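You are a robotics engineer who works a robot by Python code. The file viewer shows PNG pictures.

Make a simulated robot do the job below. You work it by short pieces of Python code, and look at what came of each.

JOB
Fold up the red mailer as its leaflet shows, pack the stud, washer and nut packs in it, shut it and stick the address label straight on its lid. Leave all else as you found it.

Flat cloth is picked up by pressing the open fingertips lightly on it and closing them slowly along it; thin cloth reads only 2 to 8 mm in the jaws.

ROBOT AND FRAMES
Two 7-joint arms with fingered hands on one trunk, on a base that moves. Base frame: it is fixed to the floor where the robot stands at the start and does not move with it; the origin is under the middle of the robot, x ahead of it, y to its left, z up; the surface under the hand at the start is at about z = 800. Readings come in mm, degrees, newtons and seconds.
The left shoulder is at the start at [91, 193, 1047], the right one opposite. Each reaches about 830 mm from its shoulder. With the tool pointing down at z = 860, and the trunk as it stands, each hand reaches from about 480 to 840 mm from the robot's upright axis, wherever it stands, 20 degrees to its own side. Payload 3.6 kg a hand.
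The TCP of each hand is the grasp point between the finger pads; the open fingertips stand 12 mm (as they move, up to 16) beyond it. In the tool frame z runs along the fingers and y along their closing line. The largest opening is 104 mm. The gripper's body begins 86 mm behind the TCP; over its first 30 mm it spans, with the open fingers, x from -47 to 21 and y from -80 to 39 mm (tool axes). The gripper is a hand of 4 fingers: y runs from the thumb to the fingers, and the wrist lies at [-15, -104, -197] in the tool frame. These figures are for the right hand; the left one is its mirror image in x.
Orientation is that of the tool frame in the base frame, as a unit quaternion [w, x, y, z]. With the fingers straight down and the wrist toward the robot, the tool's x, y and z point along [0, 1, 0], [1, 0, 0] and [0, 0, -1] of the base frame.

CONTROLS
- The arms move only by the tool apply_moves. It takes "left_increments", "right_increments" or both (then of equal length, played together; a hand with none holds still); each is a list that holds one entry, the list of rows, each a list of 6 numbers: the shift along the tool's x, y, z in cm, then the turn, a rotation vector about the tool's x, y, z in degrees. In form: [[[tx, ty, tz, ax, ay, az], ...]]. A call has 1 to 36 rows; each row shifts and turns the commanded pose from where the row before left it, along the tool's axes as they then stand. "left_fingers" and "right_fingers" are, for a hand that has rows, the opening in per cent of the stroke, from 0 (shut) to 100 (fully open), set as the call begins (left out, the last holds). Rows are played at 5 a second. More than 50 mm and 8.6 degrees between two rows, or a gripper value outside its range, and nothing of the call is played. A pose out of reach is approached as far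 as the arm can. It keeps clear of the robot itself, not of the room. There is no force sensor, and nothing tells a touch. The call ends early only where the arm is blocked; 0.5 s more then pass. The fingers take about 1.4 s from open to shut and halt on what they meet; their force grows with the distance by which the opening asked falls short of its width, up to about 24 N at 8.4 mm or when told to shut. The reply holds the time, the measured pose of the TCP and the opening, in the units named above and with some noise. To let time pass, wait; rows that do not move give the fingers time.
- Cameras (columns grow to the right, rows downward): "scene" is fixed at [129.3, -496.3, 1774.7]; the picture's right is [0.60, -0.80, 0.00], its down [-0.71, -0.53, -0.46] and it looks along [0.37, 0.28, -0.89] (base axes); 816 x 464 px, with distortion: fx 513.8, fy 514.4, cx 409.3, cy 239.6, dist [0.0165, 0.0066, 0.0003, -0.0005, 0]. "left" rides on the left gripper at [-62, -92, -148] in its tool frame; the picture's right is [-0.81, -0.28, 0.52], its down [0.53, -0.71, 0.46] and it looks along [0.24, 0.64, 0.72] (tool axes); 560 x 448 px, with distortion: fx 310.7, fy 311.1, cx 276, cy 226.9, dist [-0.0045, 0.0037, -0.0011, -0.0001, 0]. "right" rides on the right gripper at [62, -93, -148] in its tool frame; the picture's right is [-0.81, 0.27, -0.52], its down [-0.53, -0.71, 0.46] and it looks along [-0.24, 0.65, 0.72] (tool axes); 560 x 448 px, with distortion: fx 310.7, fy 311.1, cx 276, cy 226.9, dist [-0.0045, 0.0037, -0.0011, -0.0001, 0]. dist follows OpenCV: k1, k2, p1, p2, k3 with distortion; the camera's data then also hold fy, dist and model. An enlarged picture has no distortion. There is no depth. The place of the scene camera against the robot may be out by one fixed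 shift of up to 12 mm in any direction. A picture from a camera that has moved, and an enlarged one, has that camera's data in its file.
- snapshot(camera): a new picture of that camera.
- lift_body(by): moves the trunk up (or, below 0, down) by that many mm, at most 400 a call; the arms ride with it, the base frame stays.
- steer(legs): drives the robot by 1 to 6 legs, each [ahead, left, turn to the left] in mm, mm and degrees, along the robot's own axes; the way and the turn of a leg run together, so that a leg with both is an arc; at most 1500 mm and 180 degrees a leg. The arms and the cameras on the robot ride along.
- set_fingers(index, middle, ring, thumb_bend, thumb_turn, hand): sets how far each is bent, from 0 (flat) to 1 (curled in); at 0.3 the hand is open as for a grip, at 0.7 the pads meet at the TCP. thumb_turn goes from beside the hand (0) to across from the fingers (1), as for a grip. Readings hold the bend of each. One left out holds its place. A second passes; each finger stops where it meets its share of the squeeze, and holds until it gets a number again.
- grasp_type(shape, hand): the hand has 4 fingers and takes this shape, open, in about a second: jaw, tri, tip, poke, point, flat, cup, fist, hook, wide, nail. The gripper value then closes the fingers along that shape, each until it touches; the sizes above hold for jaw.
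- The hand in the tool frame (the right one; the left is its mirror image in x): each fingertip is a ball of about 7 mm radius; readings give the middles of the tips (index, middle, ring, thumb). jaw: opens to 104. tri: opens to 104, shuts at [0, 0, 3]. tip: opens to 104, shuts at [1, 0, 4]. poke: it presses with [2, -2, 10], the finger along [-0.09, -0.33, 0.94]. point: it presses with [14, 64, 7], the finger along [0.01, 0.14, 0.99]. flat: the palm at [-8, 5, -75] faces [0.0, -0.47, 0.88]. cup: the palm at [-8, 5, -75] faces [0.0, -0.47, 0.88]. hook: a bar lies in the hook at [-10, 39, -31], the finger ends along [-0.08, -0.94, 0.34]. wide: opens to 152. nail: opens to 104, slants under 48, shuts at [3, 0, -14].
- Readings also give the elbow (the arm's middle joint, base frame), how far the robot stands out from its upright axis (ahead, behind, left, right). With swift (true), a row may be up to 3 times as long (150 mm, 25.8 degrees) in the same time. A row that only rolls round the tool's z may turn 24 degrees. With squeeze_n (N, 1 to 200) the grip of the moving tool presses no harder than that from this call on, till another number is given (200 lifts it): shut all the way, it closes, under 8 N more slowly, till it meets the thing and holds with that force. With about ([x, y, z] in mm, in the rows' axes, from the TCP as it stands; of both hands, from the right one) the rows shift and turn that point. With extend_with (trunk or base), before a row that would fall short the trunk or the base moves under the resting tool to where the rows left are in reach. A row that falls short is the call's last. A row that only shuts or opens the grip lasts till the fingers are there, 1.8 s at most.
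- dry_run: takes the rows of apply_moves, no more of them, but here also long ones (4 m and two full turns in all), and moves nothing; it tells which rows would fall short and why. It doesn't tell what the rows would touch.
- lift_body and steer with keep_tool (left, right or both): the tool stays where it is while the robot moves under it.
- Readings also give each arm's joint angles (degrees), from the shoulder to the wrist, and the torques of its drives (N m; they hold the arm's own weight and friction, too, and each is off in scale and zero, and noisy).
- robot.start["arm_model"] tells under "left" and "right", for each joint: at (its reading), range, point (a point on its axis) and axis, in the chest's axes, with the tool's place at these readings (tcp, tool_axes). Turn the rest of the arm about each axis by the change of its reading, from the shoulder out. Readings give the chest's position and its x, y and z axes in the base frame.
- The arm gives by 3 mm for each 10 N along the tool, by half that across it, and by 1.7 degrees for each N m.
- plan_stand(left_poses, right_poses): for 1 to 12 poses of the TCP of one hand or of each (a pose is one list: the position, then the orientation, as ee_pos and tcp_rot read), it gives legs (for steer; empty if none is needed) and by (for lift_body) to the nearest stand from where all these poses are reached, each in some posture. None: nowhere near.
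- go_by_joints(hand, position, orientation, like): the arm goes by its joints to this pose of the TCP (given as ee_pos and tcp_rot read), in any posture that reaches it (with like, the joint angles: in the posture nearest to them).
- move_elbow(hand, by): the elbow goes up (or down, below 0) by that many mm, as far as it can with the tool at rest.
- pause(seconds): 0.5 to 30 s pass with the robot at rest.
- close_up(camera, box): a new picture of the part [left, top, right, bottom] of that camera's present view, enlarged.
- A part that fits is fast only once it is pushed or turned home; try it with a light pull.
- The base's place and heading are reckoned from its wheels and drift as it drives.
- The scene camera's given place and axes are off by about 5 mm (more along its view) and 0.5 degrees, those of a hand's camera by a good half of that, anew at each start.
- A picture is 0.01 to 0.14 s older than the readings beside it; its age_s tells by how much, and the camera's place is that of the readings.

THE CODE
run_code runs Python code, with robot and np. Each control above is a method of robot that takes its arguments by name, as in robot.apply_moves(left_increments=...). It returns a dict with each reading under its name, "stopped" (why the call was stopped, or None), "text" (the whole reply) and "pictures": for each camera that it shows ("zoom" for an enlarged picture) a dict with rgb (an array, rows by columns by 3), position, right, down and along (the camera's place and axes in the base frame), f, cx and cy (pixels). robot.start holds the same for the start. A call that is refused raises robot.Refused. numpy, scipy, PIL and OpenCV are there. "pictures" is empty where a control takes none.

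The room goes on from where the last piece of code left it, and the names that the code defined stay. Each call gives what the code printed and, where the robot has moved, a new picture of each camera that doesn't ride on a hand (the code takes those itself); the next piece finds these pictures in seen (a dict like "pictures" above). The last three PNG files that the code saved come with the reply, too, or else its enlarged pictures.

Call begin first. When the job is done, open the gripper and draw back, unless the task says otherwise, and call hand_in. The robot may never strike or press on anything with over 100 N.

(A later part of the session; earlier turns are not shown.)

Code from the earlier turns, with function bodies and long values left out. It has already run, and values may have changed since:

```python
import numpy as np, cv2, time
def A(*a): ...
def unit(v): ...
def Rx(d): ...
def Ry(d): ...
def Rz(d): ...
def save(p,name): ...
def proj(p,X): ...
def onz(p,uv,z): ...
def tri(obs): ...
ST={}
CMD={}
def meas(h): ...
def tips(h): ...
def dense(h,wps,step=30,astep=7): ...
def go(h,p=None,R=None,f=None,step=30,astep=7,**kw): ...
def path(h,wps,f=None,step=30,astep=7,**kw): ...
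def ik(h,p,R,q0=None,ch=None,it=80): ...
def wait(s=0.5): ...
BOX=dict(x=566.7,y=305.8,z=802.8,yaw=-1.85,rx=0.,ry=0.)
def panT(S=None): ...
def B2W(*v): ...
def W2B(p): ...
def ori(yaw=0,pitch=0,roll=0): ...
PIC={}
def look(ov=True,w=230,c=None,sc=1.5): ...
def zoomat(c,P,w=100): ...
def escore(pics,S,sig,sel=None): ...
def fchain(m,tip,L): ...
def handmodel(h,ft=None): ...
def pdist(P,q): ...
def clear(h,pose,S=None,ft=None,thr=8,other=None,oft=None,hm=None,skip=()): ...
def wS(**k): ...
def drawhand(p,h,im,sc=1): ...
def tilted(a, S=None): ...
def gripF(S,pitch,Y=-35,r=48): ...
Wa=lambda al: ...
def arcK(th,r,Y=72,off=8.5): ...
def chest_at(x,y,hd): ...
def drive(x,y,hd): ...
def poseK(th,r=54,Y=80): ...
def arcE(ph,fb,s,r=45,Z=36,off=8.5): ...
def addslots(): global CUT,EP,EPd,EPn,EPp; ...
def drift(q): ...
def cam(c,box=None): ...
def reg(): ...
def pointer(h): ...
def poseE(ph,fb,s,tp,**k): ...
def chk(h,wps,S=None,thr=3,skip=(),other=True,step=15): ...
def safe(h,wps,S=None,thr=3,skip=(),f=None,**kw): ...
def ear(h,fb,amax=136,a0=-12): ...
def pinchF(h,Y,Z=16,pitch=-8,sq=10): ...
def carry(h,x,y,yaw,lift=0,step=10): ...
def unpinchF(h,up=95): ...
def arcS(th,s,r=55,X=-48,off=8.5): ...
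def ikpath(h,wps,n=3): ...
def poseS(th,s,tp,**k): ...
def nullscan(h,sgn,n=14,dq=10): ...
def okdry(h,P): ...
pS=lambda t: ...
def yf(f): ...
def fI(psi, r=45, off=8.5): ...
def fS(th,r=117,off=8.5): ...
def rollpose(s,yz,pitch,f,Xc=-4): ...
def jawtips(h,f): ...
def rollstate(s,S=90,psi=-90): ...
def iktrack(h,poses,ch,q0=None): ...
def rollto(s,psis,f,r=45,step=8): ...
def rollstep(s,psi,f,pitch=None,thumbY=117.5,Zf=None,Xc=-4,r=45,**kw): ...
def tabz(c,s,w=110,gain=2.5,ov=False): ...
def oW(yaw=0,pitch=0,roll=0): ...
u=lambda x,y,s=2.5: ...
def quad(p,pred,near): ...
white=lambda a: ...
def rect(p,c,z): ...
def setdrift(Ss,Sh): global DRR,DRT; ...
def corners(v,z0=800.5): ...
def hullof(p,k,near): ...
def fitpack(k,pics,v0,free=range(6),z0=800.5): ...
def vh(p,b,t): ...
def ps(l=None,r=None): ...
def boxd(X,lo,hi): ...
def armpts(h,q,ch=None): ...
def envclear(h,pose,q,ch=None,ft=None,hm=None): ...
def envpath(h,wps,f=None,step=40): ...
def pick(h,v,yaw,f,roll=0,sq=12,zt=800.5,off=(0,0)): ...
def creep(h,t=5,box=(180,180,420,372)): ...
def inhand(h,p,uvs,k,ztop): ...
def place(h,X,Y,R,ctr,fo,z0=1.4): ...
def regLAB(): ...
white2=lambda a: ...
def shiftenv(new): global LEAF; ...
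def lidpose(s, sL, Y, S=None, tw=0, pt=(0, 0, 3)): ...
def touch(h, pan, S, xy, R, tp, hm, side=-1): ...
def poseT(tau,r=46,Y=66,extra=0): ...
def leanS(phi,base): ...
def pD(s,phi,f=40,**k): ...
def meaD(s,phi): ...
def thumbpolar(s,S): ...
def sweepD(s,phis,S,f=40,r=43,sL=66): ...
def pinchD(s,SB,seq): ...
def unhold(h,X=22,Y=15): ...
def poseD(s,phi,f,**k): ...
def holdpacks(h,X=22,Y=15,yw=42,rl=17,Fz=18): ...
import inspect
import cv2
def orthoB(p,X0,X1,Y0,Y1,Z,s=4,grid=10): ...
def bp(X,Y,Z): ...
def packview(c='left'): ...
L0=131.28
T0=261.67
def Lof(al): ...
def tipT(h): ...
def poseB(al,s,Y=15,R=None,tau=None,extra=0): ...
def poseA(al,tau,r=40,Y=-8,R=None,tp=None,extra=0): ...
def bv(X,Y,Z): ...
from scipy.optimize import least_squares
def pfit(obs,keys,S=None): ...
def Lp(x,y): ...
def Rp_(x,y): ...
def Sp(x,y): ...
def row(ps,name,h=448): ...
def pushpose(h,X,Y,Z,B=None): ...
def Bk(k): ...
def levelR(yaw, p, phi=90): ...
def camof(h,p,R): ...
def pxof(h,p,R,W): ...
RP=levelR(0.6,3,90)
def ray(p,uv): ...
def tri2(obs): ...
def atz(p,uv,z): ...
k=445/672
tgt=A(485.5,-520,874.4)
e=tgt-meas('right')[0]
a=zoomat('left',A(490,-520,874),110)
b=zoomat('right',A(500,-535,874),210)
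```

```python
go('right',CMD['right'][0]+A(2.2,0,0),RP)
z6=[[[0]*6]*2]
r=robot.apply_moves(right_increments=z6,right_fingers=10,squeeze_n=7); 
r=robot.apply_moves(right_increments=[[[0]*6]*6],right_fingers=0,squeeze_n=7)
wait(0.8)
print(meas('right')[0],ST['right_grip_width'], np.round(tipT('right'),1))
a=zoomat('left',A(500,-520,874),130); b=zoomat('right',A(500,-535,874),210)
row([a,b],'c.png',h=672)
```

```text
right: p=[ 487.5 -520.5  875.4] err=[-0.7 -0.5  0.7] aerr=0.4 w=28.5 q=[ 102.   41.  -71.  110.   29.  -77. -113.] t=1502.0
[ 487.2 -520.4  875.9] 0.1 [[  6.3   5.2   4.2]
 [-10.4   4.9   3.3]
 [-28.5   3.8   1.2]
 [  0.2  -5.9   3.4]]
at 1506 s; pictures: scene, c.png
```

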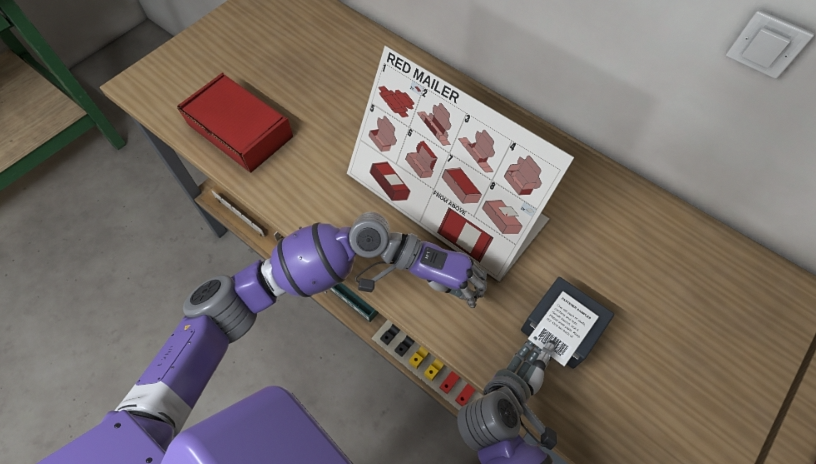

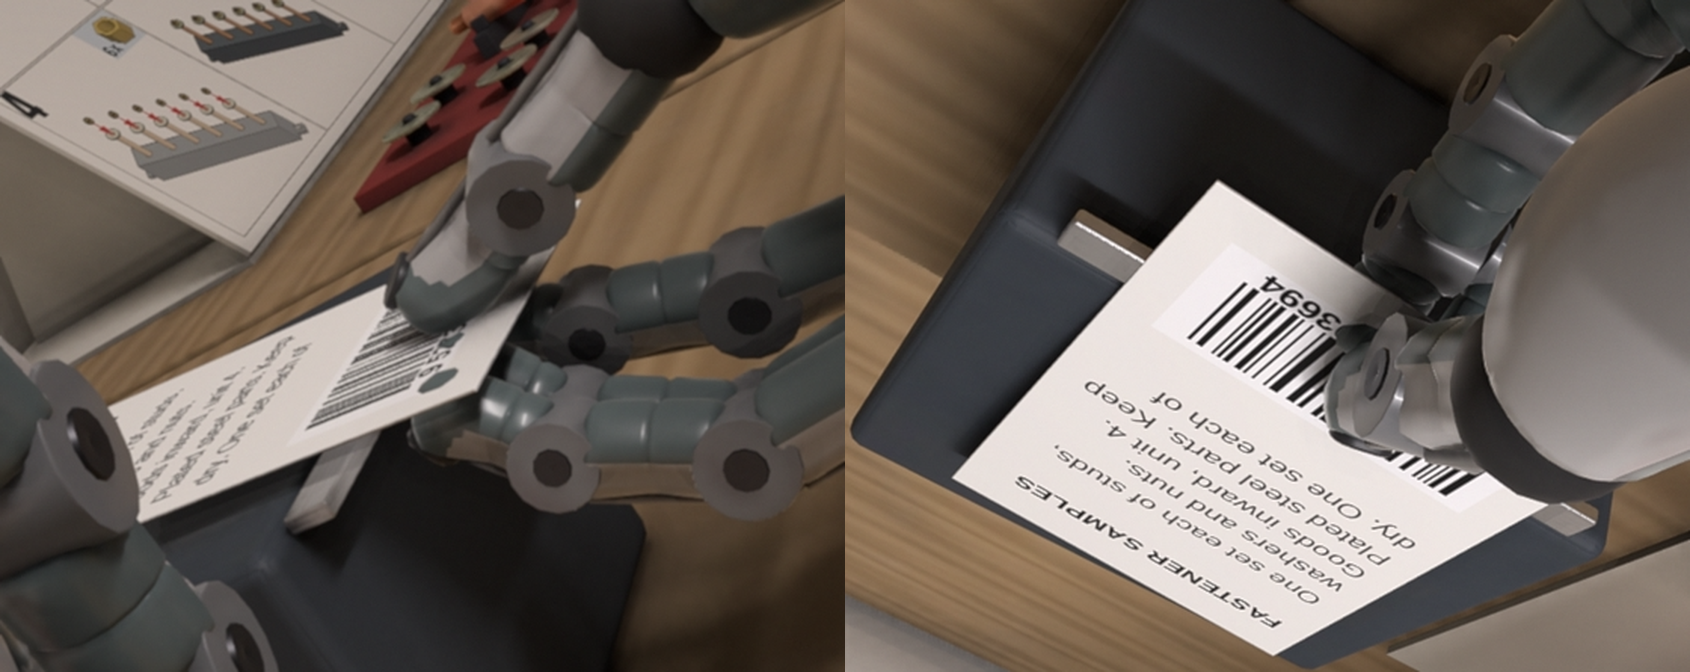

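```python
p0=CMD['right'][0].copy()
path('right',[(p0+A(-2,0,8),RP),(p0+A(-15,0,25),RP)],step=3)
wait(0.6)
print(meas('right')[0],ST['right_grip_width'], np.round(tipT('right'),1))
a=zoomat('left',A(520,-520,905),170); b=zoomat('right',A(510,-530,900),230); c=zoomat('scene',A(520,-520,900),110)
row([a,b],'c.png',h=672); save(c,'d.png')
```

```text
right: p=[ 471.7 -520.   897.7] err=[-1.5  0.  -2. ] aerr=0.3 w=0.1 q=[ 104.   42.  -70.  114.   32.  -81. -113.] t=1508.4
[ 471.8 -519.7  897.8] 0.1 [[  6.3   5.7   4. ]
 [-10.4   4.9   3.3]
 [-27.    2.7   0.4]
 [  0.2  -5.9   3.4]]
at 1509 s; pictures: scene, c.png, d.png
```

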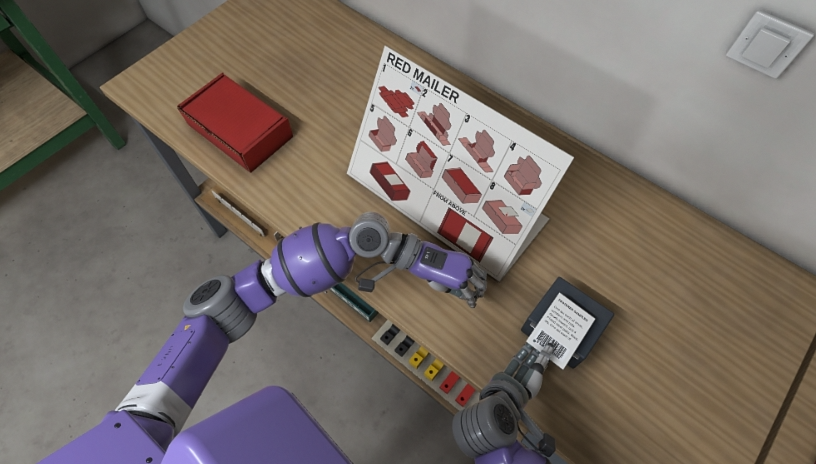

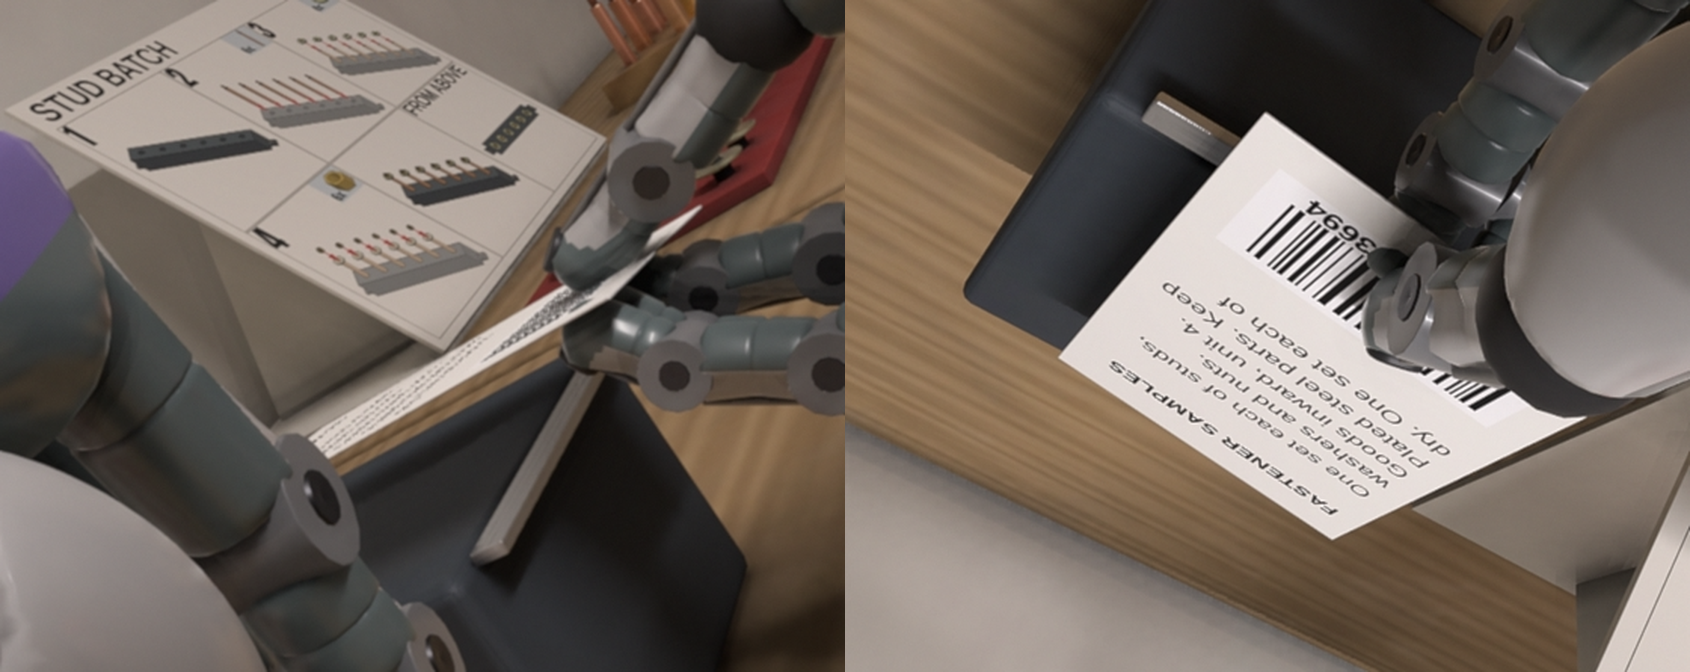

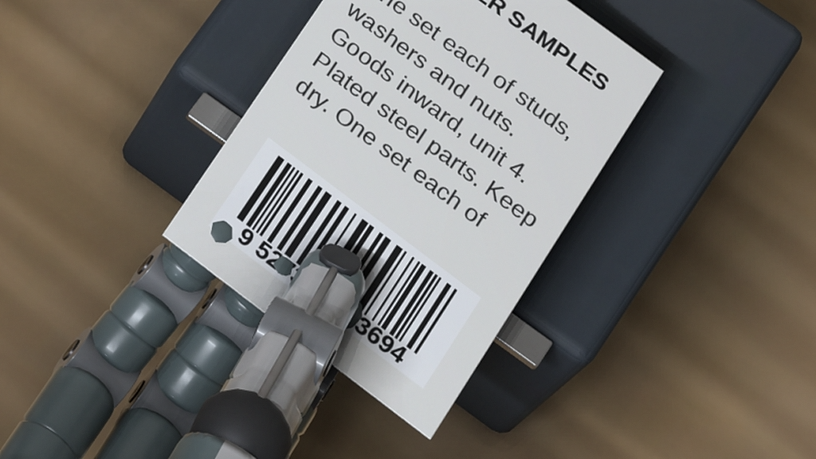

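```python
from scipy.spatial.transform import Rotation as Rot
from scipy import ndimage as ndi
LC=np.array([[-57.2,-38,0],[57.2,-38,0],[57.2,38,0],[-57.2,38,0]])  # NR FR FL NL
def labT(v):
    return np.array(v[:3]),Rot.from_euler('zyx',v[3:6][::-1],degrees=True).as_matrix() if False else Rz(v[5])@Ry(v[4])@Rx(v[3])
def prj(p,W): return np.asarray(proj(p,np.atleast_2d(W)))[:,:2]
def labfit_pts(obs,v0):
    def res(v):
        t,R=labT(v); out=[]
        for p,uv,X in obs:
            W=t+R@np.array(X); dist=np.dot(W-np.array(p['position']),np.array(p['along']))
            out+=list((prj(p,W)[0]-np.array(uv))*dist/p['f'])
        return np.array(out)
    r=least_squares(res,v0); print(np.round(r.x,1),np.round(r.fun,1)); return r.x
k=445/672
v=labfit_pts([(b,((1267-845)*k,112*k),LC[0]),(b,((1059-845)*k,357*k),LC[1]),(b,((1333-845)*k,540*k),LC[2]),(a,(701*k,205*k),LC[0]),(a,(611*k,299*k),LC[3])],[521,-519,900,5,-5,0.5])
def labdraw(p,v,col=(0,255,255)):
    im=np.ascontiguousarray(p['rgb']).astype(np.uint8).copy(); t,R=labT(v); uv=prj(p,t+LC@R.T)
    cv2.polylines(im,[np.round(uv*16).astype(np.int32)],True,col,1,cv2.LINE_AA,4); return im
row([labdraw(a,v),labdraw(b,v),labdraw(c,v)],'c.png')
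```

```text
[ 520.9 -517.3  897.     7.1    0.     2.2] [-0.3  0.7  0.4  0.3 -0.5 -0.3  0.7  0.3  0.2 -0.1]
at 1509 s; pictures: c.png
```

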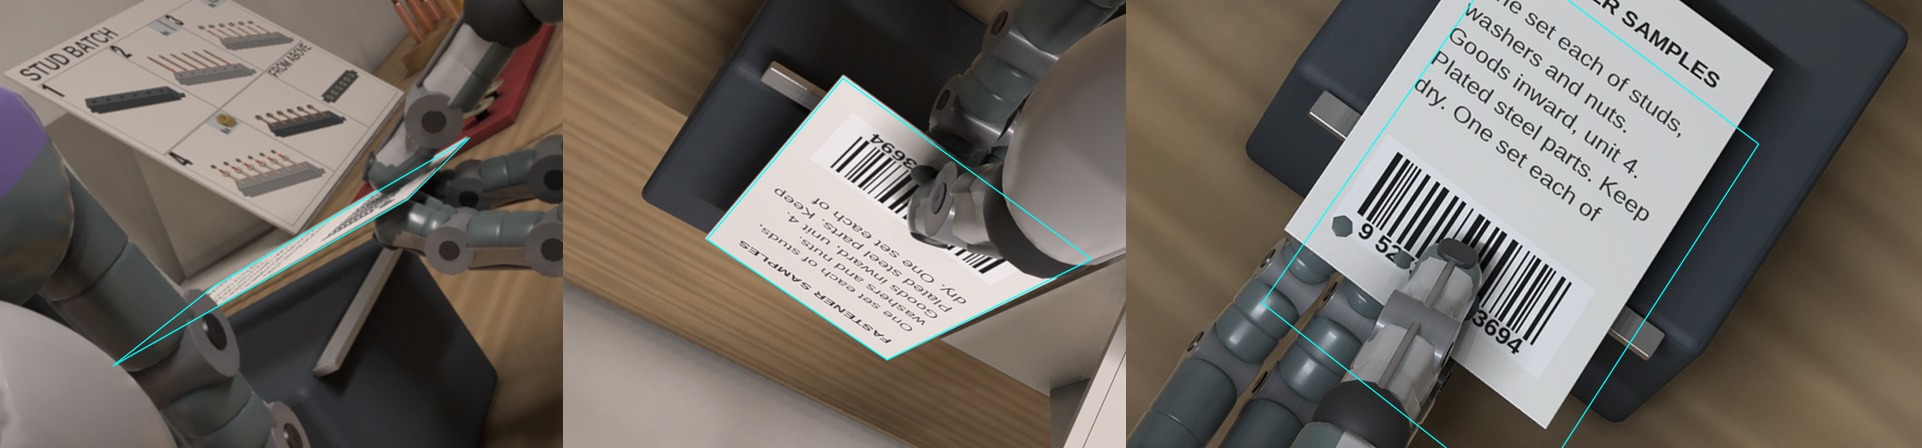

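```python
def whiteness(p):
    im=np.asarray(p['rgb']).astype(float); return im.min(2)
def lab_edges(p,v,rng=14,thr=150):
    t,R=labT(v); W=t+LC@R.T; w=ndi.gaussian_filter(whiteness(p),0.8); out=[]
    Hh,Ww=w.shape; cen=prj(p,t)[0]
    for e in range(4):
        A0,A1=W[e],W[(e+1)%4]; u0,u1=prj(p,A0)[0],prj(p,A1)[0]; d=unit(u1-u0); n=np.array([d[1],-d[0]])
        if np.dot(n,u0-cen)<0: n=-n
        for s in np.linspace(0.04,0.96,30):
            q=prj(p,A0+(A1-A0)*s)[0]; ts=np.arange(-rng,rng+0.01,0.25); P=q+ts[:,None]*n
            if P.min()<1 or P[:,0].max()>Ww-2 or P[:,1].max()>Hh-2: continue
            pr=ndi.map_coordinates(w,[P[:,1],P[:,0]],order=1); g=-np.gradient(pr); i=int(g.argmax())
            if i<10 or i>len(ts)-11: continue
            if pr[i-10]<thr or pr[i-10]-pr[i+10]<45: continue
            out.append((p,e,P[i]))
    return out
def labfit(pics,v0,free=range(6),verbose=True,thr=150):
    v=np.array(v0,float); free=list(free)
    for rng in (20,8,5):
        E=sum([lab_edges(p,v,rng,thr) for p in pics],[])
        def res(x):
            vv=v.copy(); vv[free]=x; t,R=labT(vv); W=t+LC@R.T; out=[]
            U={id(p):prj(p,W) for p in pics}
            for p,e,q in E:
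                u=U[id(p)]; d=unit(u[(e+1)%4]-u[e]); dist=np.dot(t-np.array(p['position']),np.array(p['along']))
                out.append(((q-u[e])[0]*d[1]-(q-u[e])[1]*d[0])*dist/p['f'])
            return np.array(out)
        r=least_squares(res,v[free],loss='cauchy',f_scale=0.3 if rng<20 else 1.0); v[free]=r.x
    if verbose: print('lab',np.round(v,2),'n',[[sum(1 for x in E if x[1]==e and x[0] is p) for e in range(4)] for p in pics],'med',round(float(np.median(abs(r.fun))),2))
    return v
def R2v(t,R): return np.r_[t,Rot.from_matrix(R).as_euler('xyz',degrees=True)]
def intool(v):
    p,R=meas('right'); t,Rl=labT(v); return (t-p)@R,R.T@Rl
def fromtool(LT,pose=None):
    p,R=meas('right') if pose is None else pose; return R2v(p+R@LT[0],R@LT[1])
v=labfit([b],v); LT=intool(v)
Rref=levelR(0,0,90)
def ltshow(LT): print('in tool: centre',np.round(LT[0],1),'angles',np.round(Rot.from_matrix(Rref@LT[1]).as_euler('xyz',degrees=True),2))
ltshow(LT)
def labcheck(show_=True):
    global LT,v,b
    v=fromtool(LT); b=zoomat('right',v[:3],230); v=labfit([b],v); LT=intool(v); ltshow(LT)
    if show_: row([labdraw(b,v)],'c.png')
path('left',[(A(430,-300,960),oW(-62,-15,0)),(A(400,-235,1000),oW(-55,0,0))])
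path('right',[(A(445,-525,930),RP),(A(425,-530,965),RP)],step=10)
labcheck(); print(np.round(tipT('right'),1))
wait(6); labcheck(); print(np.round(tipT('right'),1))
```

```text
lab [ 517.19 -518.56  898.65    6.92    0.18    2.11] n [[30, 30, 27, 9]] med 0.01
in tool: centre [-0.6 -3.4 45.3] angles [ 6.54 -3.07  1.37]
left: p=[ 400.  -233.7 1000.1] err=[0.  1.3 0.1] aerr=0.1 w=0.0 q=[123.  44. -59.  89.  95. -84. -10.] t=1510.9
right: p=[ 422.7 -531.6  965.6] err=[-2.3 -1.6  0.6] aerr=0.3 w=0.1 q=[ 109.   47.  -64.  126.   41.  -91. -112.] t=1513.3
lab [ 468.4  -529.63  964.04    6.6     0.34    1.71] n [[30, 30, 27, 9]] med 0.01
in tool: centre [-1.5 -0.9 45.7] angles [ 6.24 -2.8   1.09]
[[  6.3   5.7   4. ]
 [-10.4   4.9   3.3]
 [-28.    2.9   1.1]
 [  0.2  -5.9   3.4]]
lab [ 468.73 -529.51  964.22    6.23    0.28    1.97] n [[30, 30, 26, 9]] med 0.01
in tool: centre [-1.2 -1.1 45.9] angles [ 5.91 -2.8   1.17]
[[  6.3   5.7   4. ]
 [-10.    5.2   3.2]
 [-26.7   4.4  -0.5]
 [  0.2  -5.9   3.4]]
at 1519 s; pictures: scene, c.png
```

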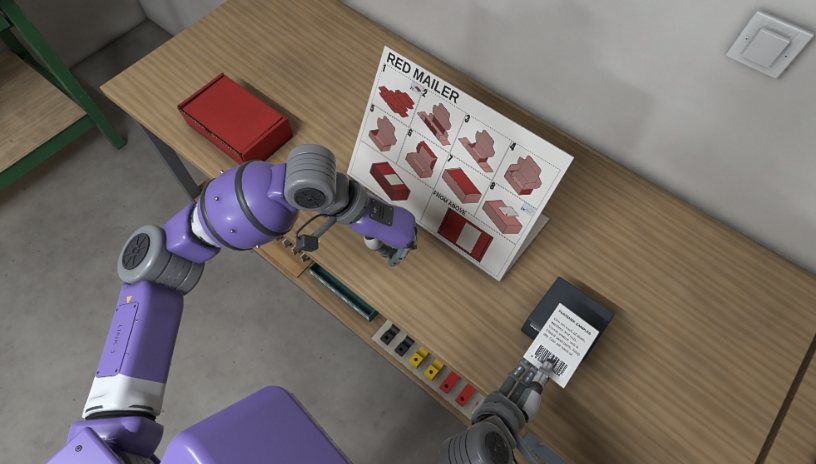

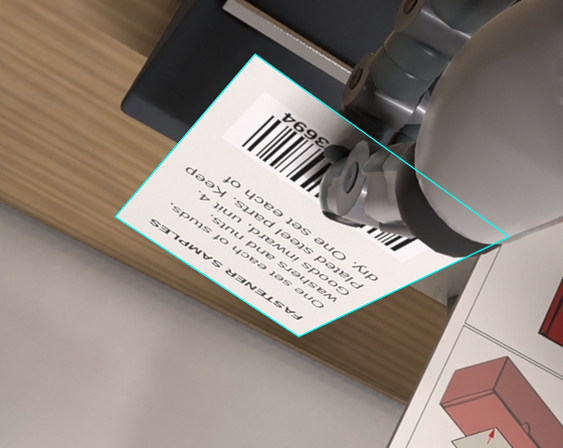

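```python
sp=robot.snapshot(camera='scene')['pictures']['scene']
print('green foot',atz(sp,(122,145),0),'green top corner',atz(sp,(8,68),800))
hmP=handmodel('right')
def laypose(tilt,gap=0,X=0,Y=-19,yaw=0,LT_=None):
    # far edge of the label at its final place, 'gap' above the lid; tilt relative to the lid
    LT_=LT if LT_ is None else LT_
    t,Rl=panT(wS())['L']; n=-Rl[:,2]; ex=-Rl[:,0]; ey=np.cross(n,ex); Rlid=np.stack([ex,ey,n],1)
    c=t+Rl@A((L0+T0)/2,0,-1.4)+ex*X+ey*Y
    Rflat=Rlid@Rz(yaw); far=c+Rflat@A(57.2,0,0)+n*(gap+0.3)
    Rlab=Rflat@Ry(tilt); cl=far-Rlab@A(57.2,0,0)
    R=Rlab@LT_[1].T; return (cl-R@LT_[0],R)
print(BOX['L'],BOX['K'],BOX['F'])
for tilt in (10,13,16,19,22):
    P=laypose(tilt); print(tilt,np.round(W2B(P[0])),np.round(P[1][:,2],2),clear('right',P,wS(),thr=9,hm=hmP))
hmL=handmodel('left'); tpL=tipT('left')[0]
for bx,by in [(-150,300),(-150,350),(-150,400),(-120,350),(-120,400),(-100,380)]:
    ch=chest_at(bx,by,0); P=laypose(16)
    q=ik('right',P[0],P[1],ch=ch)
    Rl=ori(-70,0,0); pl=B2W(A(50,-19,75))-Rl@tpL
    ql=ik('left',pl,Rl,ch=ch)
    print(bx,by,np.round(q[0]),np.round(q[1:],1),'|',np.round(ql[0]),np.round(ql[1:],1))
```

```text
green foot [ 490.9  1333.86    0.  ] green top corner [309.21 947.81 800.  ]
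90.5 91 86.42470659330685
10 [-44. -19.  83.] [ 0.98  0.01 -0.19] {'F:middle1': -0.4, 'F:index2': -4.1, 'F:middle2': -8.4, 'F:index3': 8.3, 'F:ring2': -8.8, 'F:ring1': 0.1, 'F:index1': 1.1, 'F:ring3': 6.8, 'L:middle1': 6.5, 'L:index2': -0.4, 'L:middle3': -6.0, 'L:middle2': -9.1, 'L:index3': 2.3, 'L:ring2': -8.9, 'L:ring1': 6.8, 'L:index1': 7.1, 'L:ring3': -5.9, 'T:middle1': 4.5, 'T:index2': -0.4, 'T:middle3': 4.0, 'T:middle2': -8.1, 'T:index3': 5.8, 'T:ring2': -9.0, 'T:ring1': 5.0, 'T:index1': 7.1, 'T:ring3': 1.6}
13 [-43. -19.  88.] [ 0.97  0.01 -0.24] {'F:middle1': -0.4, 'F:index2': 2.6, 'F:middle2': -8.3, 'F:ring2': -6.3, 'F:ring1': 0.2, 'F:index1': 4.6, 'F:ring3': 8.2, 'L:middle1': 4.9, 'L:index2': 6.0, 'L:middle3': -0.2, 'L:middle2': -4.8, 'L:index3': 8.2, 'L:ring2': -4.5, 'L:ring1': 5.3, 'L:ring3': 0.0, 'T:middle1': 4.8, 'T:index2': 6.0, 'T:middle3': 6.4, 'T:middle2': -4.6, 'T:ring2': -4.5, 'T:ring1': 5.3, 'T:ring3': 4.5}
16 [-42. -19.  93.] [ 0.96  0.   -0.3 ] {'F:ring1': 1.1, 'F:middle1': 0.1, 'F:ring2': -1.7, 'F:middle2': -2.8, 'L:middle1': 6.1, 'L:middle3': 5.5, 'L:ring2': 1.7, 'L:middle2': 0.8, 'L:ring1': 6.7, 'L:ring3': 5.9, 'T:ring1': 6.7, 'T:middle1': 6.1, 'T:ring2': 1.7, 'T:middle2': 0.8}
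19 [-41. -19.  98.] [ 0.94  0.   -0.34] {'F:ring1': 4.8, 'F:middle1': 3.9, 'F:ring2': 4.2, 'F:middle2': 3.1, 'L:ring2': 7.7, 'L:middle2': 7.0, 'T:ring2': 7.7, 'T:middle2': 7.0}
22 [-39. -19. 104.] [ 0.92  0.   -0.39] {}
-150 300 [ 112.   13.  -74.  101.   42. -103. -108.] [0. 0.] | [121.   8. -64.  33.  92. -74. -47.] [0. 0.]
-150 350 [ 111.   22.  -72.  108.   43. -102. -110.] [0. 0.] | [123.  -1. -64.  24.  92. -72. -48.] [0.1 0. ]
-150 400 [ 110.   30.  -71.  113.   45. -100. -113.] [0. 0.] | [124.  -8. -64.  17.  91. -70. -47.] [6.8 0.7]
-120 350 [ 110.   22.  -72.  115.   43. -106. -106.] [0. 0.] | [119.  10. -66.  49.  89. -71. -33.] [0. 0.]
-120 400 [ 109.   32.  -71.  120.   45. -103. -109.] [0. 0.] | [120.   1. -66.  41.  88. -70. -33.] [0. 0.]
-100 380 [ 109.   28.  -71.  122.   45. -107. -105.] [0. 0.] | [118.   9. -67.  56.  87. -70. -26.] [0. 0.]
at 1519 s; pictures: none, as the robot has not moved
```

```python
drive(-165,345,0)
print(meas('left')[0],meas('right')[0])
labcheck(False)
look(w=200,c=B2W(A(-10,-20,70)))
```

```text
drive None [] [-165.0, 356.9, 0.7] [636.0, 288.0, 470.0, 472.0]
[416.5 509.8 999.8] [440.4 211.4 965.3]
lab [486.07 213.35 963.82   6.92   0.33   2.76] n [[30, 30, 27, 11]] med 0.01
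in tool: centre [-1.1 -1.  45.7] angles [ 6.57 -2.75  1.74]
at 1526 s; pictures: scene, a.png, b.png
```

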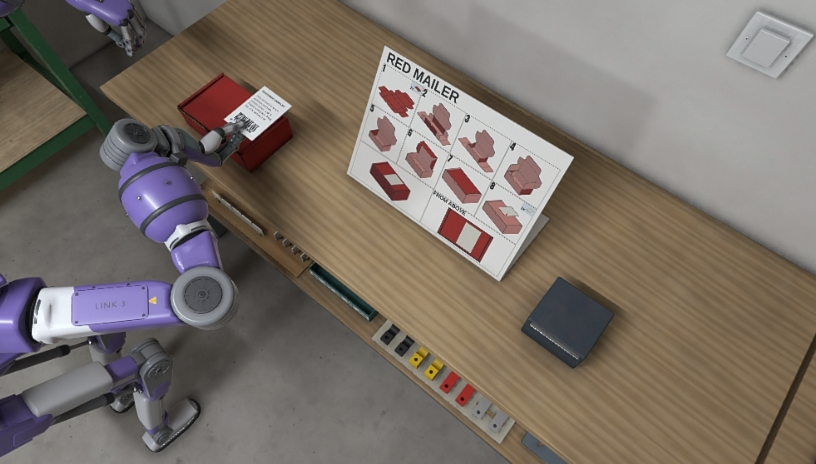

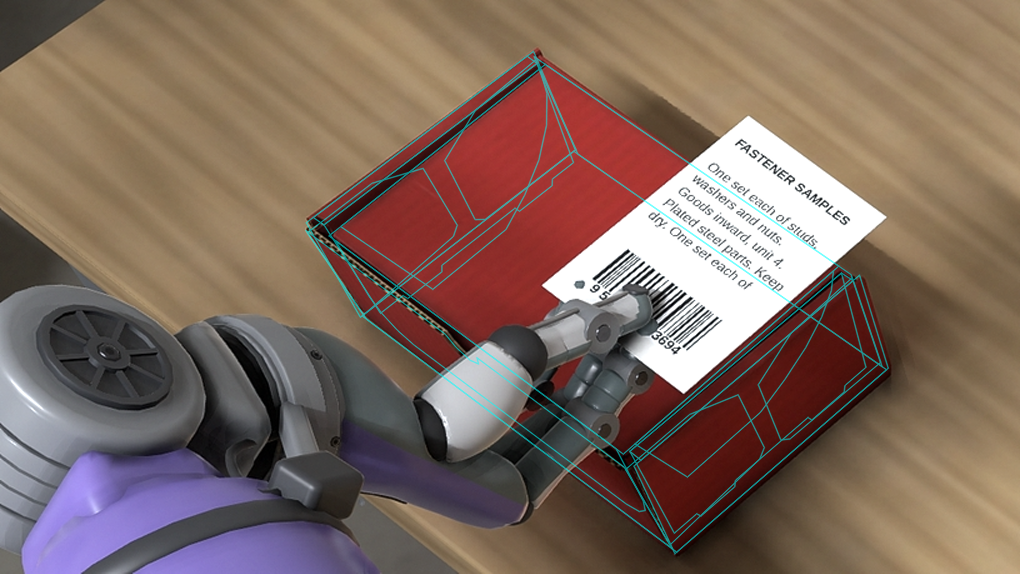

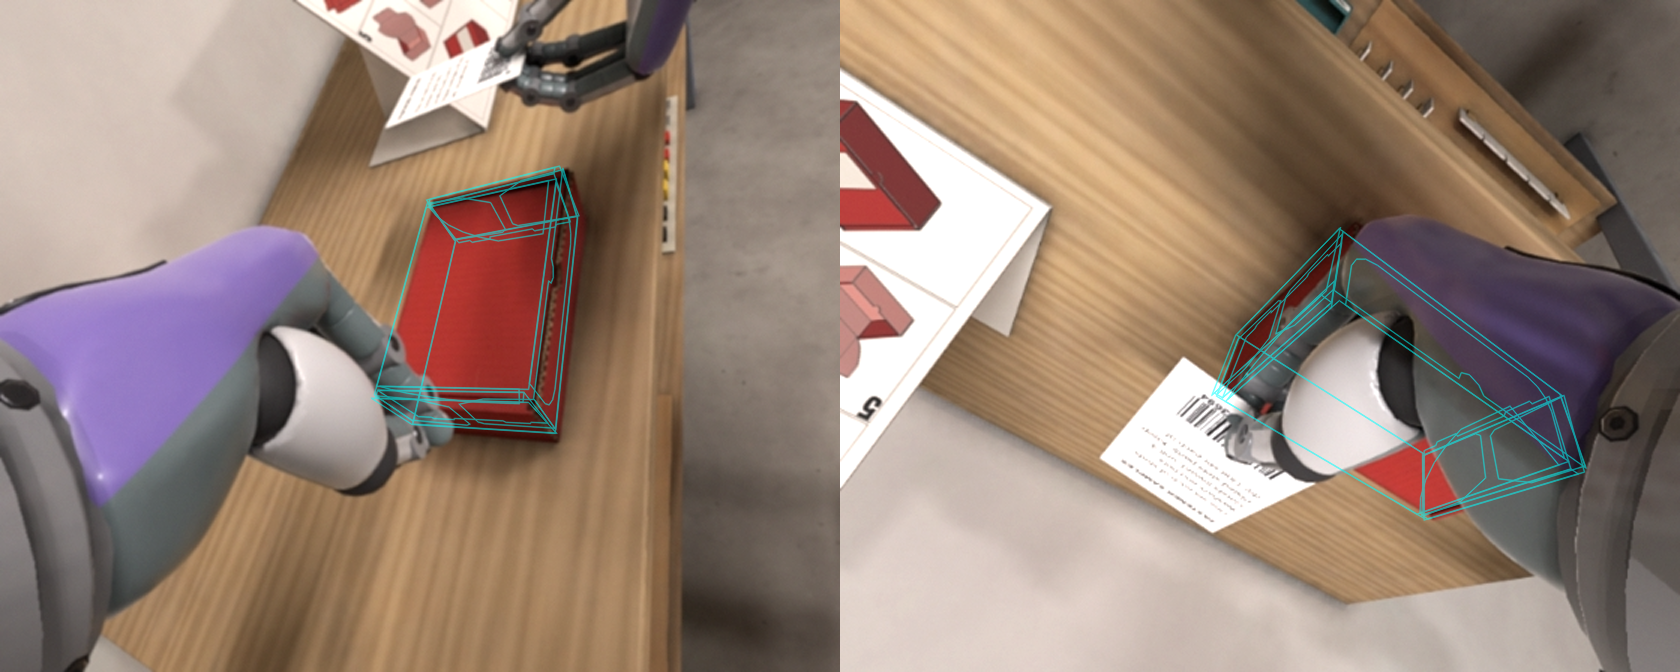

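```python
drive(-135,350,0.7)
go('left',A(430,505,990),oW(-57,0,0))
a=zoomat('left',B2W(A(-8,15,35)),215); row([a],'c.png',h=890)
print(ST['robot x, y, heading'])
```

```text
drive None [] [-134.3, 348.5, 0.5] [637.0, 288.0, 469.0, 473.0]
left: p=[431.4 506.1 990.6] err=[1.4 1.1 0.6] aerr=0.3 w=0.0 q=[121.  47. -58.  93.  96. -83. -11.] t=1527.8
[-134.2, 348.5, 0.5]
at 1528 s; pictures: scene, c.png
```

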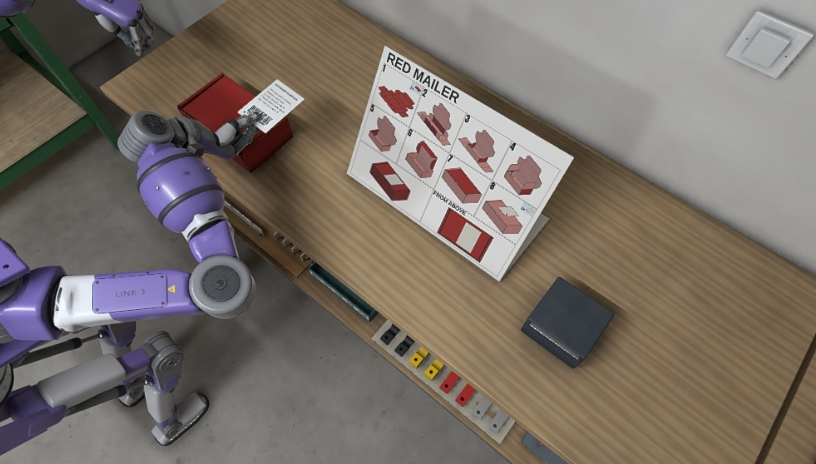

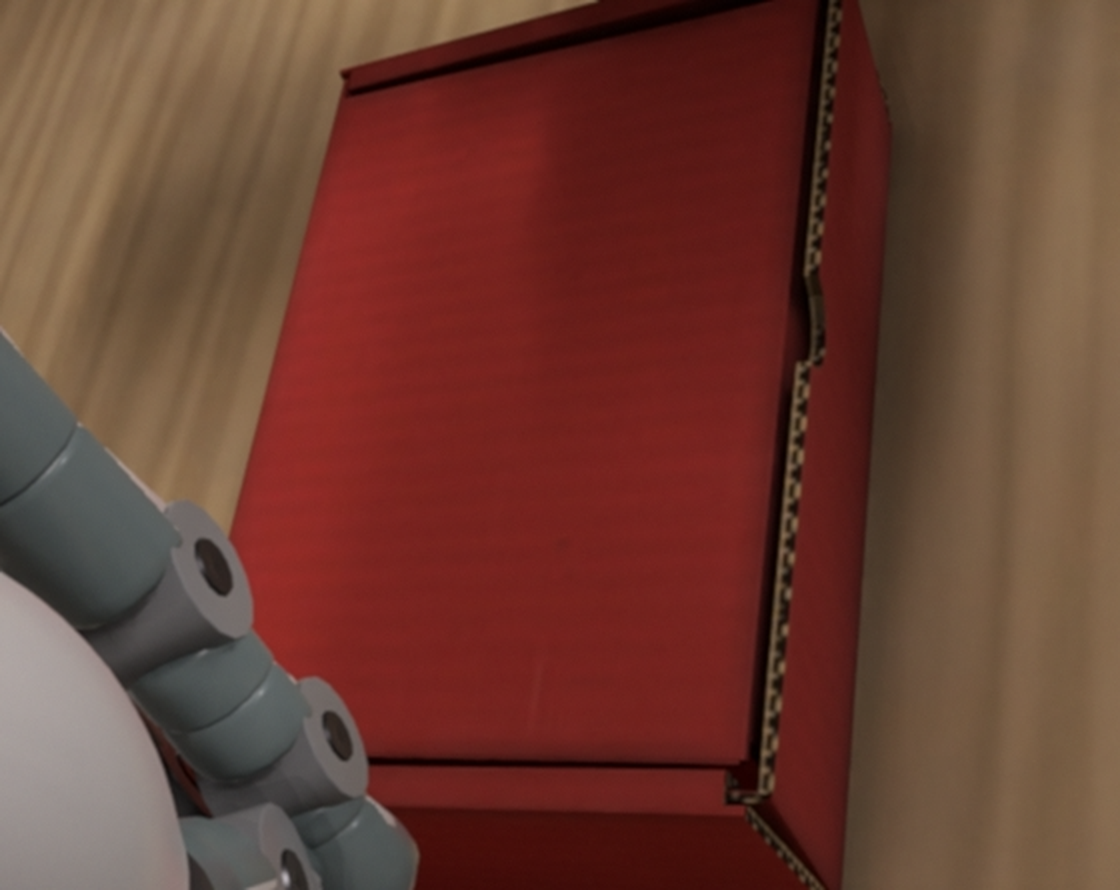

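```python
a=zoomat('left',B2W(A(-8,25,30)),270); PIC['l']=a
row([a],'c.png',h=890)
```

```text
at 1528 s; pictures: c.png
```

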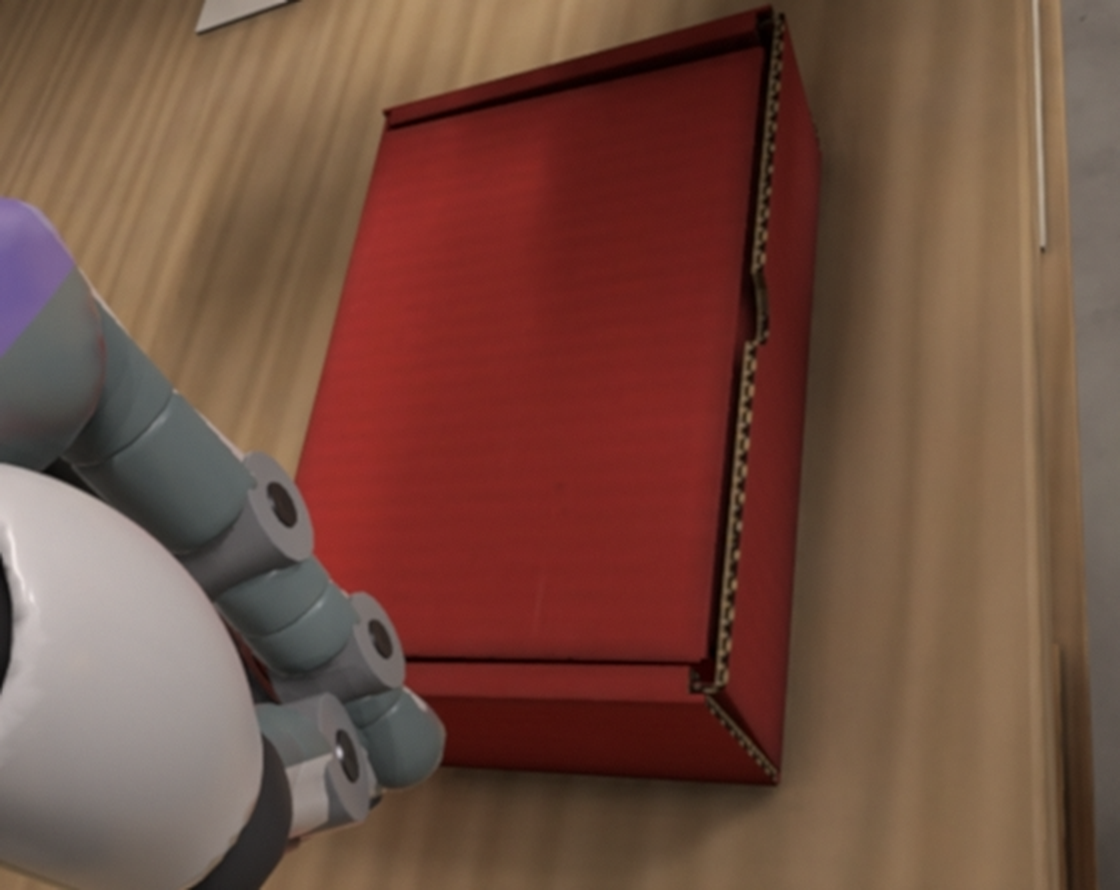

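```python
hp=lambda x,y:((x+0.5)/2-0.5,(y+0.5)/2-0.5)
obs=[('l',hp(384,111),'B',(67.5,-109.1,65.0)),('l',hp(780,14),'F',(-130.7,-104.7,0)),('l',hp(721,685),'F',(-130.7,104.7,0)),('l',hp(779,783),'B',(-67.5,109.1,-1)),
     ('l',hp(758,268),'F',(-130.7,-10.4,0)),('l',hp(750,343),'F',(-130.7,10.4,0)),('l',hp(706,660),'L',(261.7,97,-1.4)),('l',hp(760,47),'L',(261.7,-97,-1.4))]
OLDBOX=dict(BOX)
S=pfit(obs,['x','y','yaw','L','F','K'])
S2=pfit(obs,['x','y','z','yaw','L','F','K'])
BOX.update(S)
P=laypose(20,gap=30)
wps=[(P[0]+A(-5,-40,35),P[1]),P]
print(okdry('right',dense('right',wps)),chk('right',wps,wS(),3))
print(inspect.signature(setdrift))
```

```text
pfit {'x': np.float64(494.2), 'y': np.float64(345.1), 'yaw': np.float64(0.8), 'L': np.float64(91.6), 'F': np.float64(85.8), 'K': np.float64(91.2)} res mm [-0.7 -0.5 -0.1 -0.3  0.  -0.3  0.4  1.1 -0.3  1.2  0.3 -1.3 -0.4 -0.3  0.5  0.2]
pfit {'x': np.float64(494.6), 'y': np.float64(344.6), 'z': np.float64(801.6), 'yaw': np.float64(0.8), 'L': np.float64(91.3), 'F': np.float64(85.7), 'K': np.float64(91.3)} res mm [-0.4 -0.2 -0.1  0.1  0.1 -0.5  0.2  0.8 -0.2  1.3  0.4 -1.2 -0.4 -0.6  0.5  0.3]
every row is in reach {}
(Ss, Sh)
at 1528 s; pictures: scene
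```

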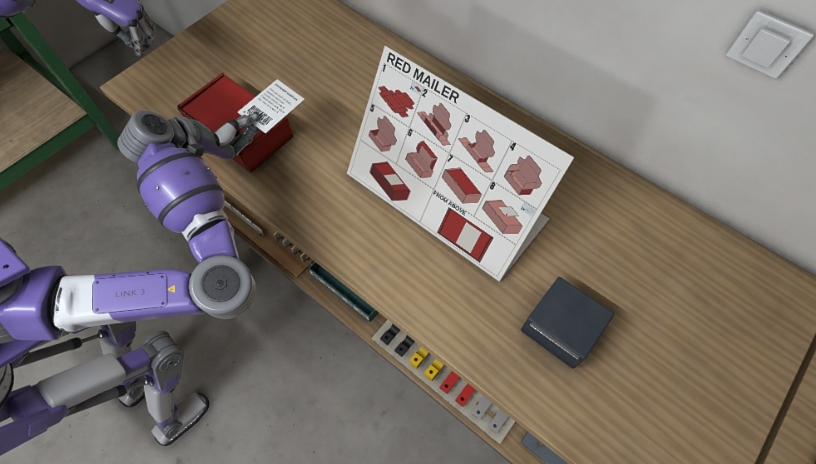

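```python
P=laypose(20,gap=25)
path('right',[(P[0]+A(-5,-40,35),P[1]),P],step=12); wait(0.5)
labcheck(False)
a=zoomat('left',B2W(A(-8,25,45)),270); PIC['l']=a
def relLid(v,S=None):
    t,Rl=panT(wS() if S is None else S)['L']; n=-Rl[:,2]; ex=-Rl[:,0]; ey=np.cross(n,ex); Rlid=np.stack([ex,ey,n],1)
    c=t+Rl@A((L0+T0)/2,0,-1.4); tl,Rlab=labT(v)
    C=(tl+LC@Rlab.T-c)@Rlid
    ang=Rot.from_matrix(Rlid.T@Rlab).as_euler('xyz',degrees=True)
    far=(C[1]+C[2])/2; d=C[2]-C[1]
    print('rel lid: far edge mid',np.round(far,1),'far corners z',np.round([C[1,2],C[2,2]],1),'far-edge yaw',round(float(np.degrees(np.arctan2(-d[0],d[1]))),2),'angles',np.round(ang,1),'centre',np.round(C.mean(0),1))
    return C,ang
relLid(v)
v2=labfit([a,b],v); relLid(v2)
v3=labfit([a],v); relLid(v3)
c=zoomat('scene',B2W(A(0,0,70)),175)
row([labdraw(a,v2),labdraw(b,v2)],'c.png',h=672); save(c,'d.png')
```

```text
right: p=[451.  325.1 925.6] err=[-1.33 -0.84  0.25] aerr=0.3 w=0.1 q=[ 123.   22.  -80.  109.   57. -102. -102.] t=1530.8
lab [495.05 324.73 912.1   -2.04  17.29   0.5 ] n [[22, 30, 24, 0]] med 0.01
in tool: centre [-0.6 -1.7 46.3] angles [ 4.8  -2.42  1.4 ]
rel lid: far edge mid [ 56.6 -20.7  26.7] far corners z [28.  25.4] far-edge yaw 0.37 angles [-2.1 20.1 -0.3] centre [  2.9 -20.4  46.3]
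lab [499.67 325.42 909.36  -3.03  17.99  -0.87] n [[21, 30, 24, 0], [17, 30, 16, 0]] med 0.15
rel lid: far edge mid [ 60.9 -21.4  23.1] far corners z [25.  21.2] far-edge yaw -0.61 angles [-3.1 20.7 -1.7] centre [  7.4 -19.8  43.4]
lab [497.68 326.87 911.22  -2.63  17.56  -0.41] n [[21, 30, 24, 0]] med 0.1
rel lid: far edge mid [ 59.1 -19.5  25.4] far corners z [27.1 23.8] far-edge yaw -0.32 angles [-2.7 20.3 -1.3] centre [  5.5 -18.3  45.3]
at 1531 s; pictures: scene, c.png, d.png
```

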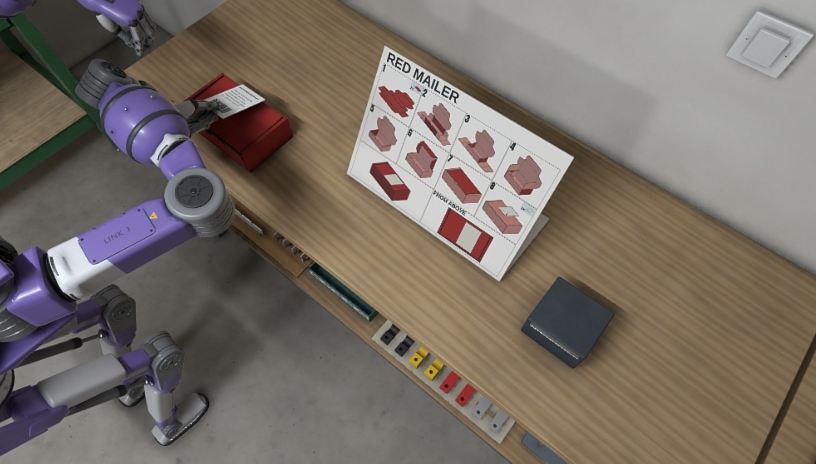

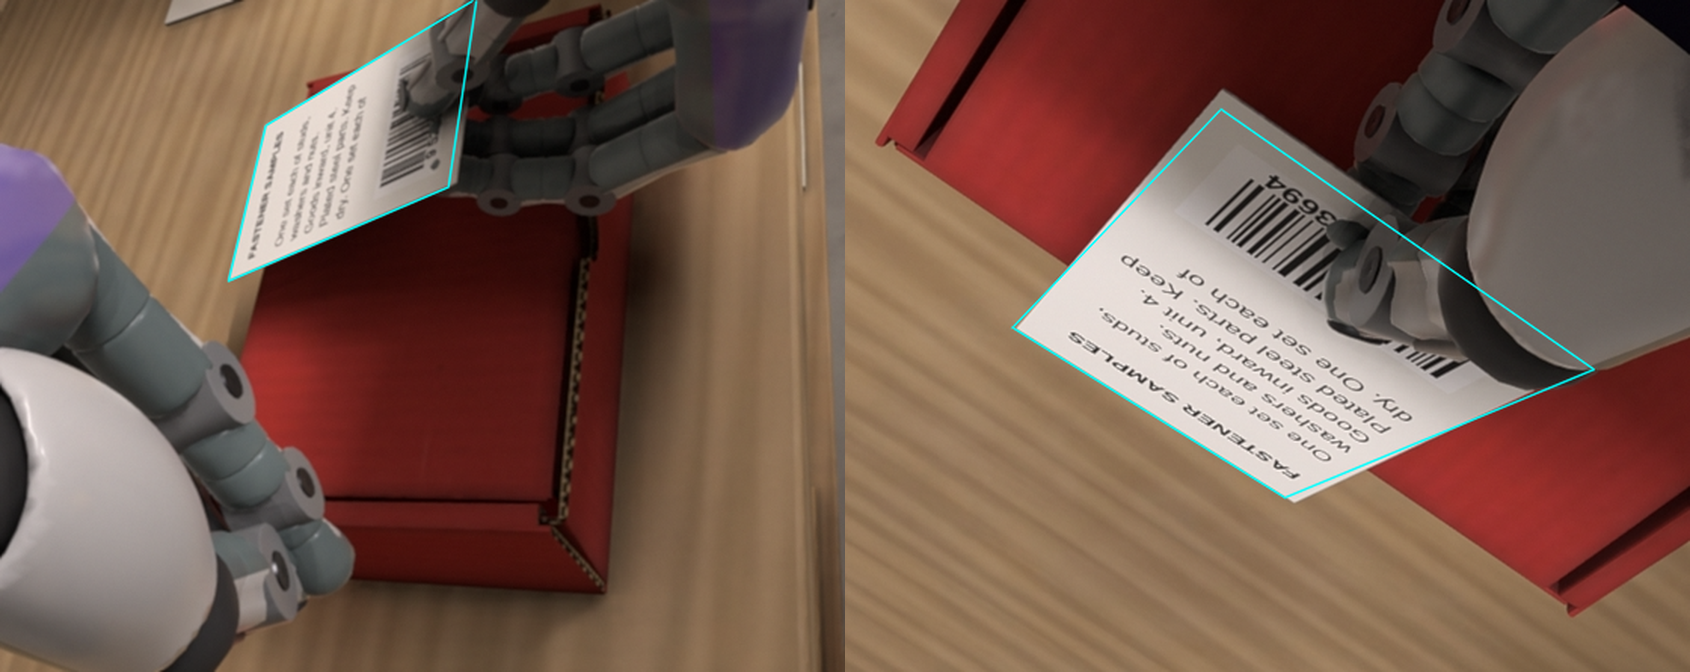

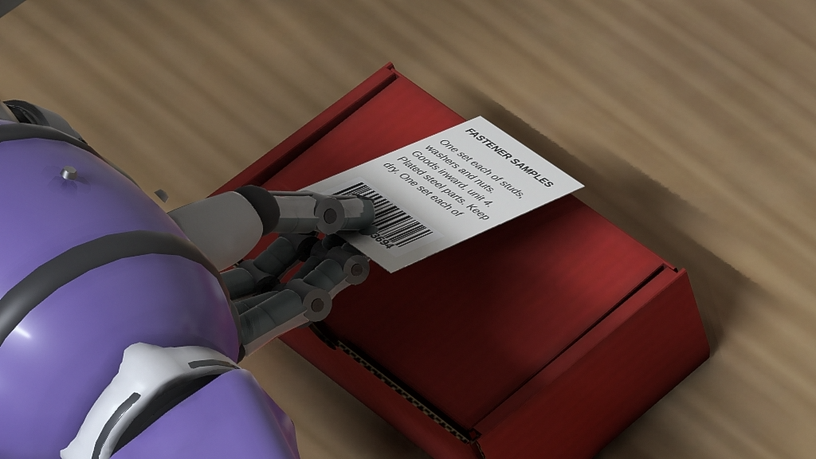

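```python
vr=labfit([b],v,thr=70); relLid(vr)
vl=labfit([a],v,thr=70); relLid(vl)
LT=intool(vr); ltshow(LT)
P=laypose(20,gap=7,X=-1)
print(clear('right',P,wS(),thr=9,hm=handmodel('right')))
path('right',[P],step=5); wait(0.5)
def labmeas():
    global a,b,c,vr,vl
    v0=fromtool(LT)
    a=zoomat('left',B2W(A(-8,25,45)),270); b=zoomat('right',B2W(A(25,-10,70)),300); c=zoomat('scene',B2W(A(0,0,70)),150)
    vr=labfit([b],v0,thr=70); relLid(vr)
    vl=labfit([a],v0,thr=70); relLid(vl)
labmeas()
row([labdraw(a,vl),labdraw(b,vr)],'c.png',h=672); save(c,'d.png')
```

```text
lab [495.01 324.74 912.06  -2.03  17.23   0.48] n [[30, 30, 26, 11]] med 0.0
rel lid: far edge mid [ 56.6 -20.7  26.7] far corners z [28.  25.5] far-edge yaw 0.35 angles [-2.  20.  -0.4] centre [  2.8 -20.4  46.3]
lab [496.2  327.71 912.4   -2.25  17.22   0.07] n [[21, 30, 30, 9]] med 0.03
rel lid: far edge mid [ 57.9 -18.2  27. ] far corners z [28.4 25.6] far-edge yaw 0.02 angles [-2.3 20.  -0.8] centre [  4.1 -17.5  46.6]
in tool: centre [-0.6 -1.7 46.2] angles [ 4.82 -2.48  1.37]
{'F:middle1': 9.0, 'F:middle2': 8.7}
right: p=[451.6 324.6 907.5] err=[ 0.17 -1.45  0.89] aerr=0.4 w=0.1 q=[ 121.   23.  -81.  110.   54. -100. -100.] t=1532.4
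lab [493.7  324.37 895.11  -0.47  17.35   0.06] n [[30, 30, 25, 11]] med 0.01
rel lid: far edge mid [ 54.4 -21.5   9.8] far corners z [10.1  9.4] far-edge yaw -0.6 angles [-0.5 20.1 -0.8] centre [  0.7 -20.8  29.4]
lab [494.18 328.65 894.87  -0.7   17.52  -0.39] n [[25, 30, 30, 8]] med 0.02
rel lid: far edge mid [ 54.9 -17.6   9.3] far corners z [9.8 8.9] far-edge yaw -0.96 angles [-0.8 20.3 -1.2] centre [  1.3 -16.5  29.2]
at 1533 s; pictures: scene, c.png, d.png
```

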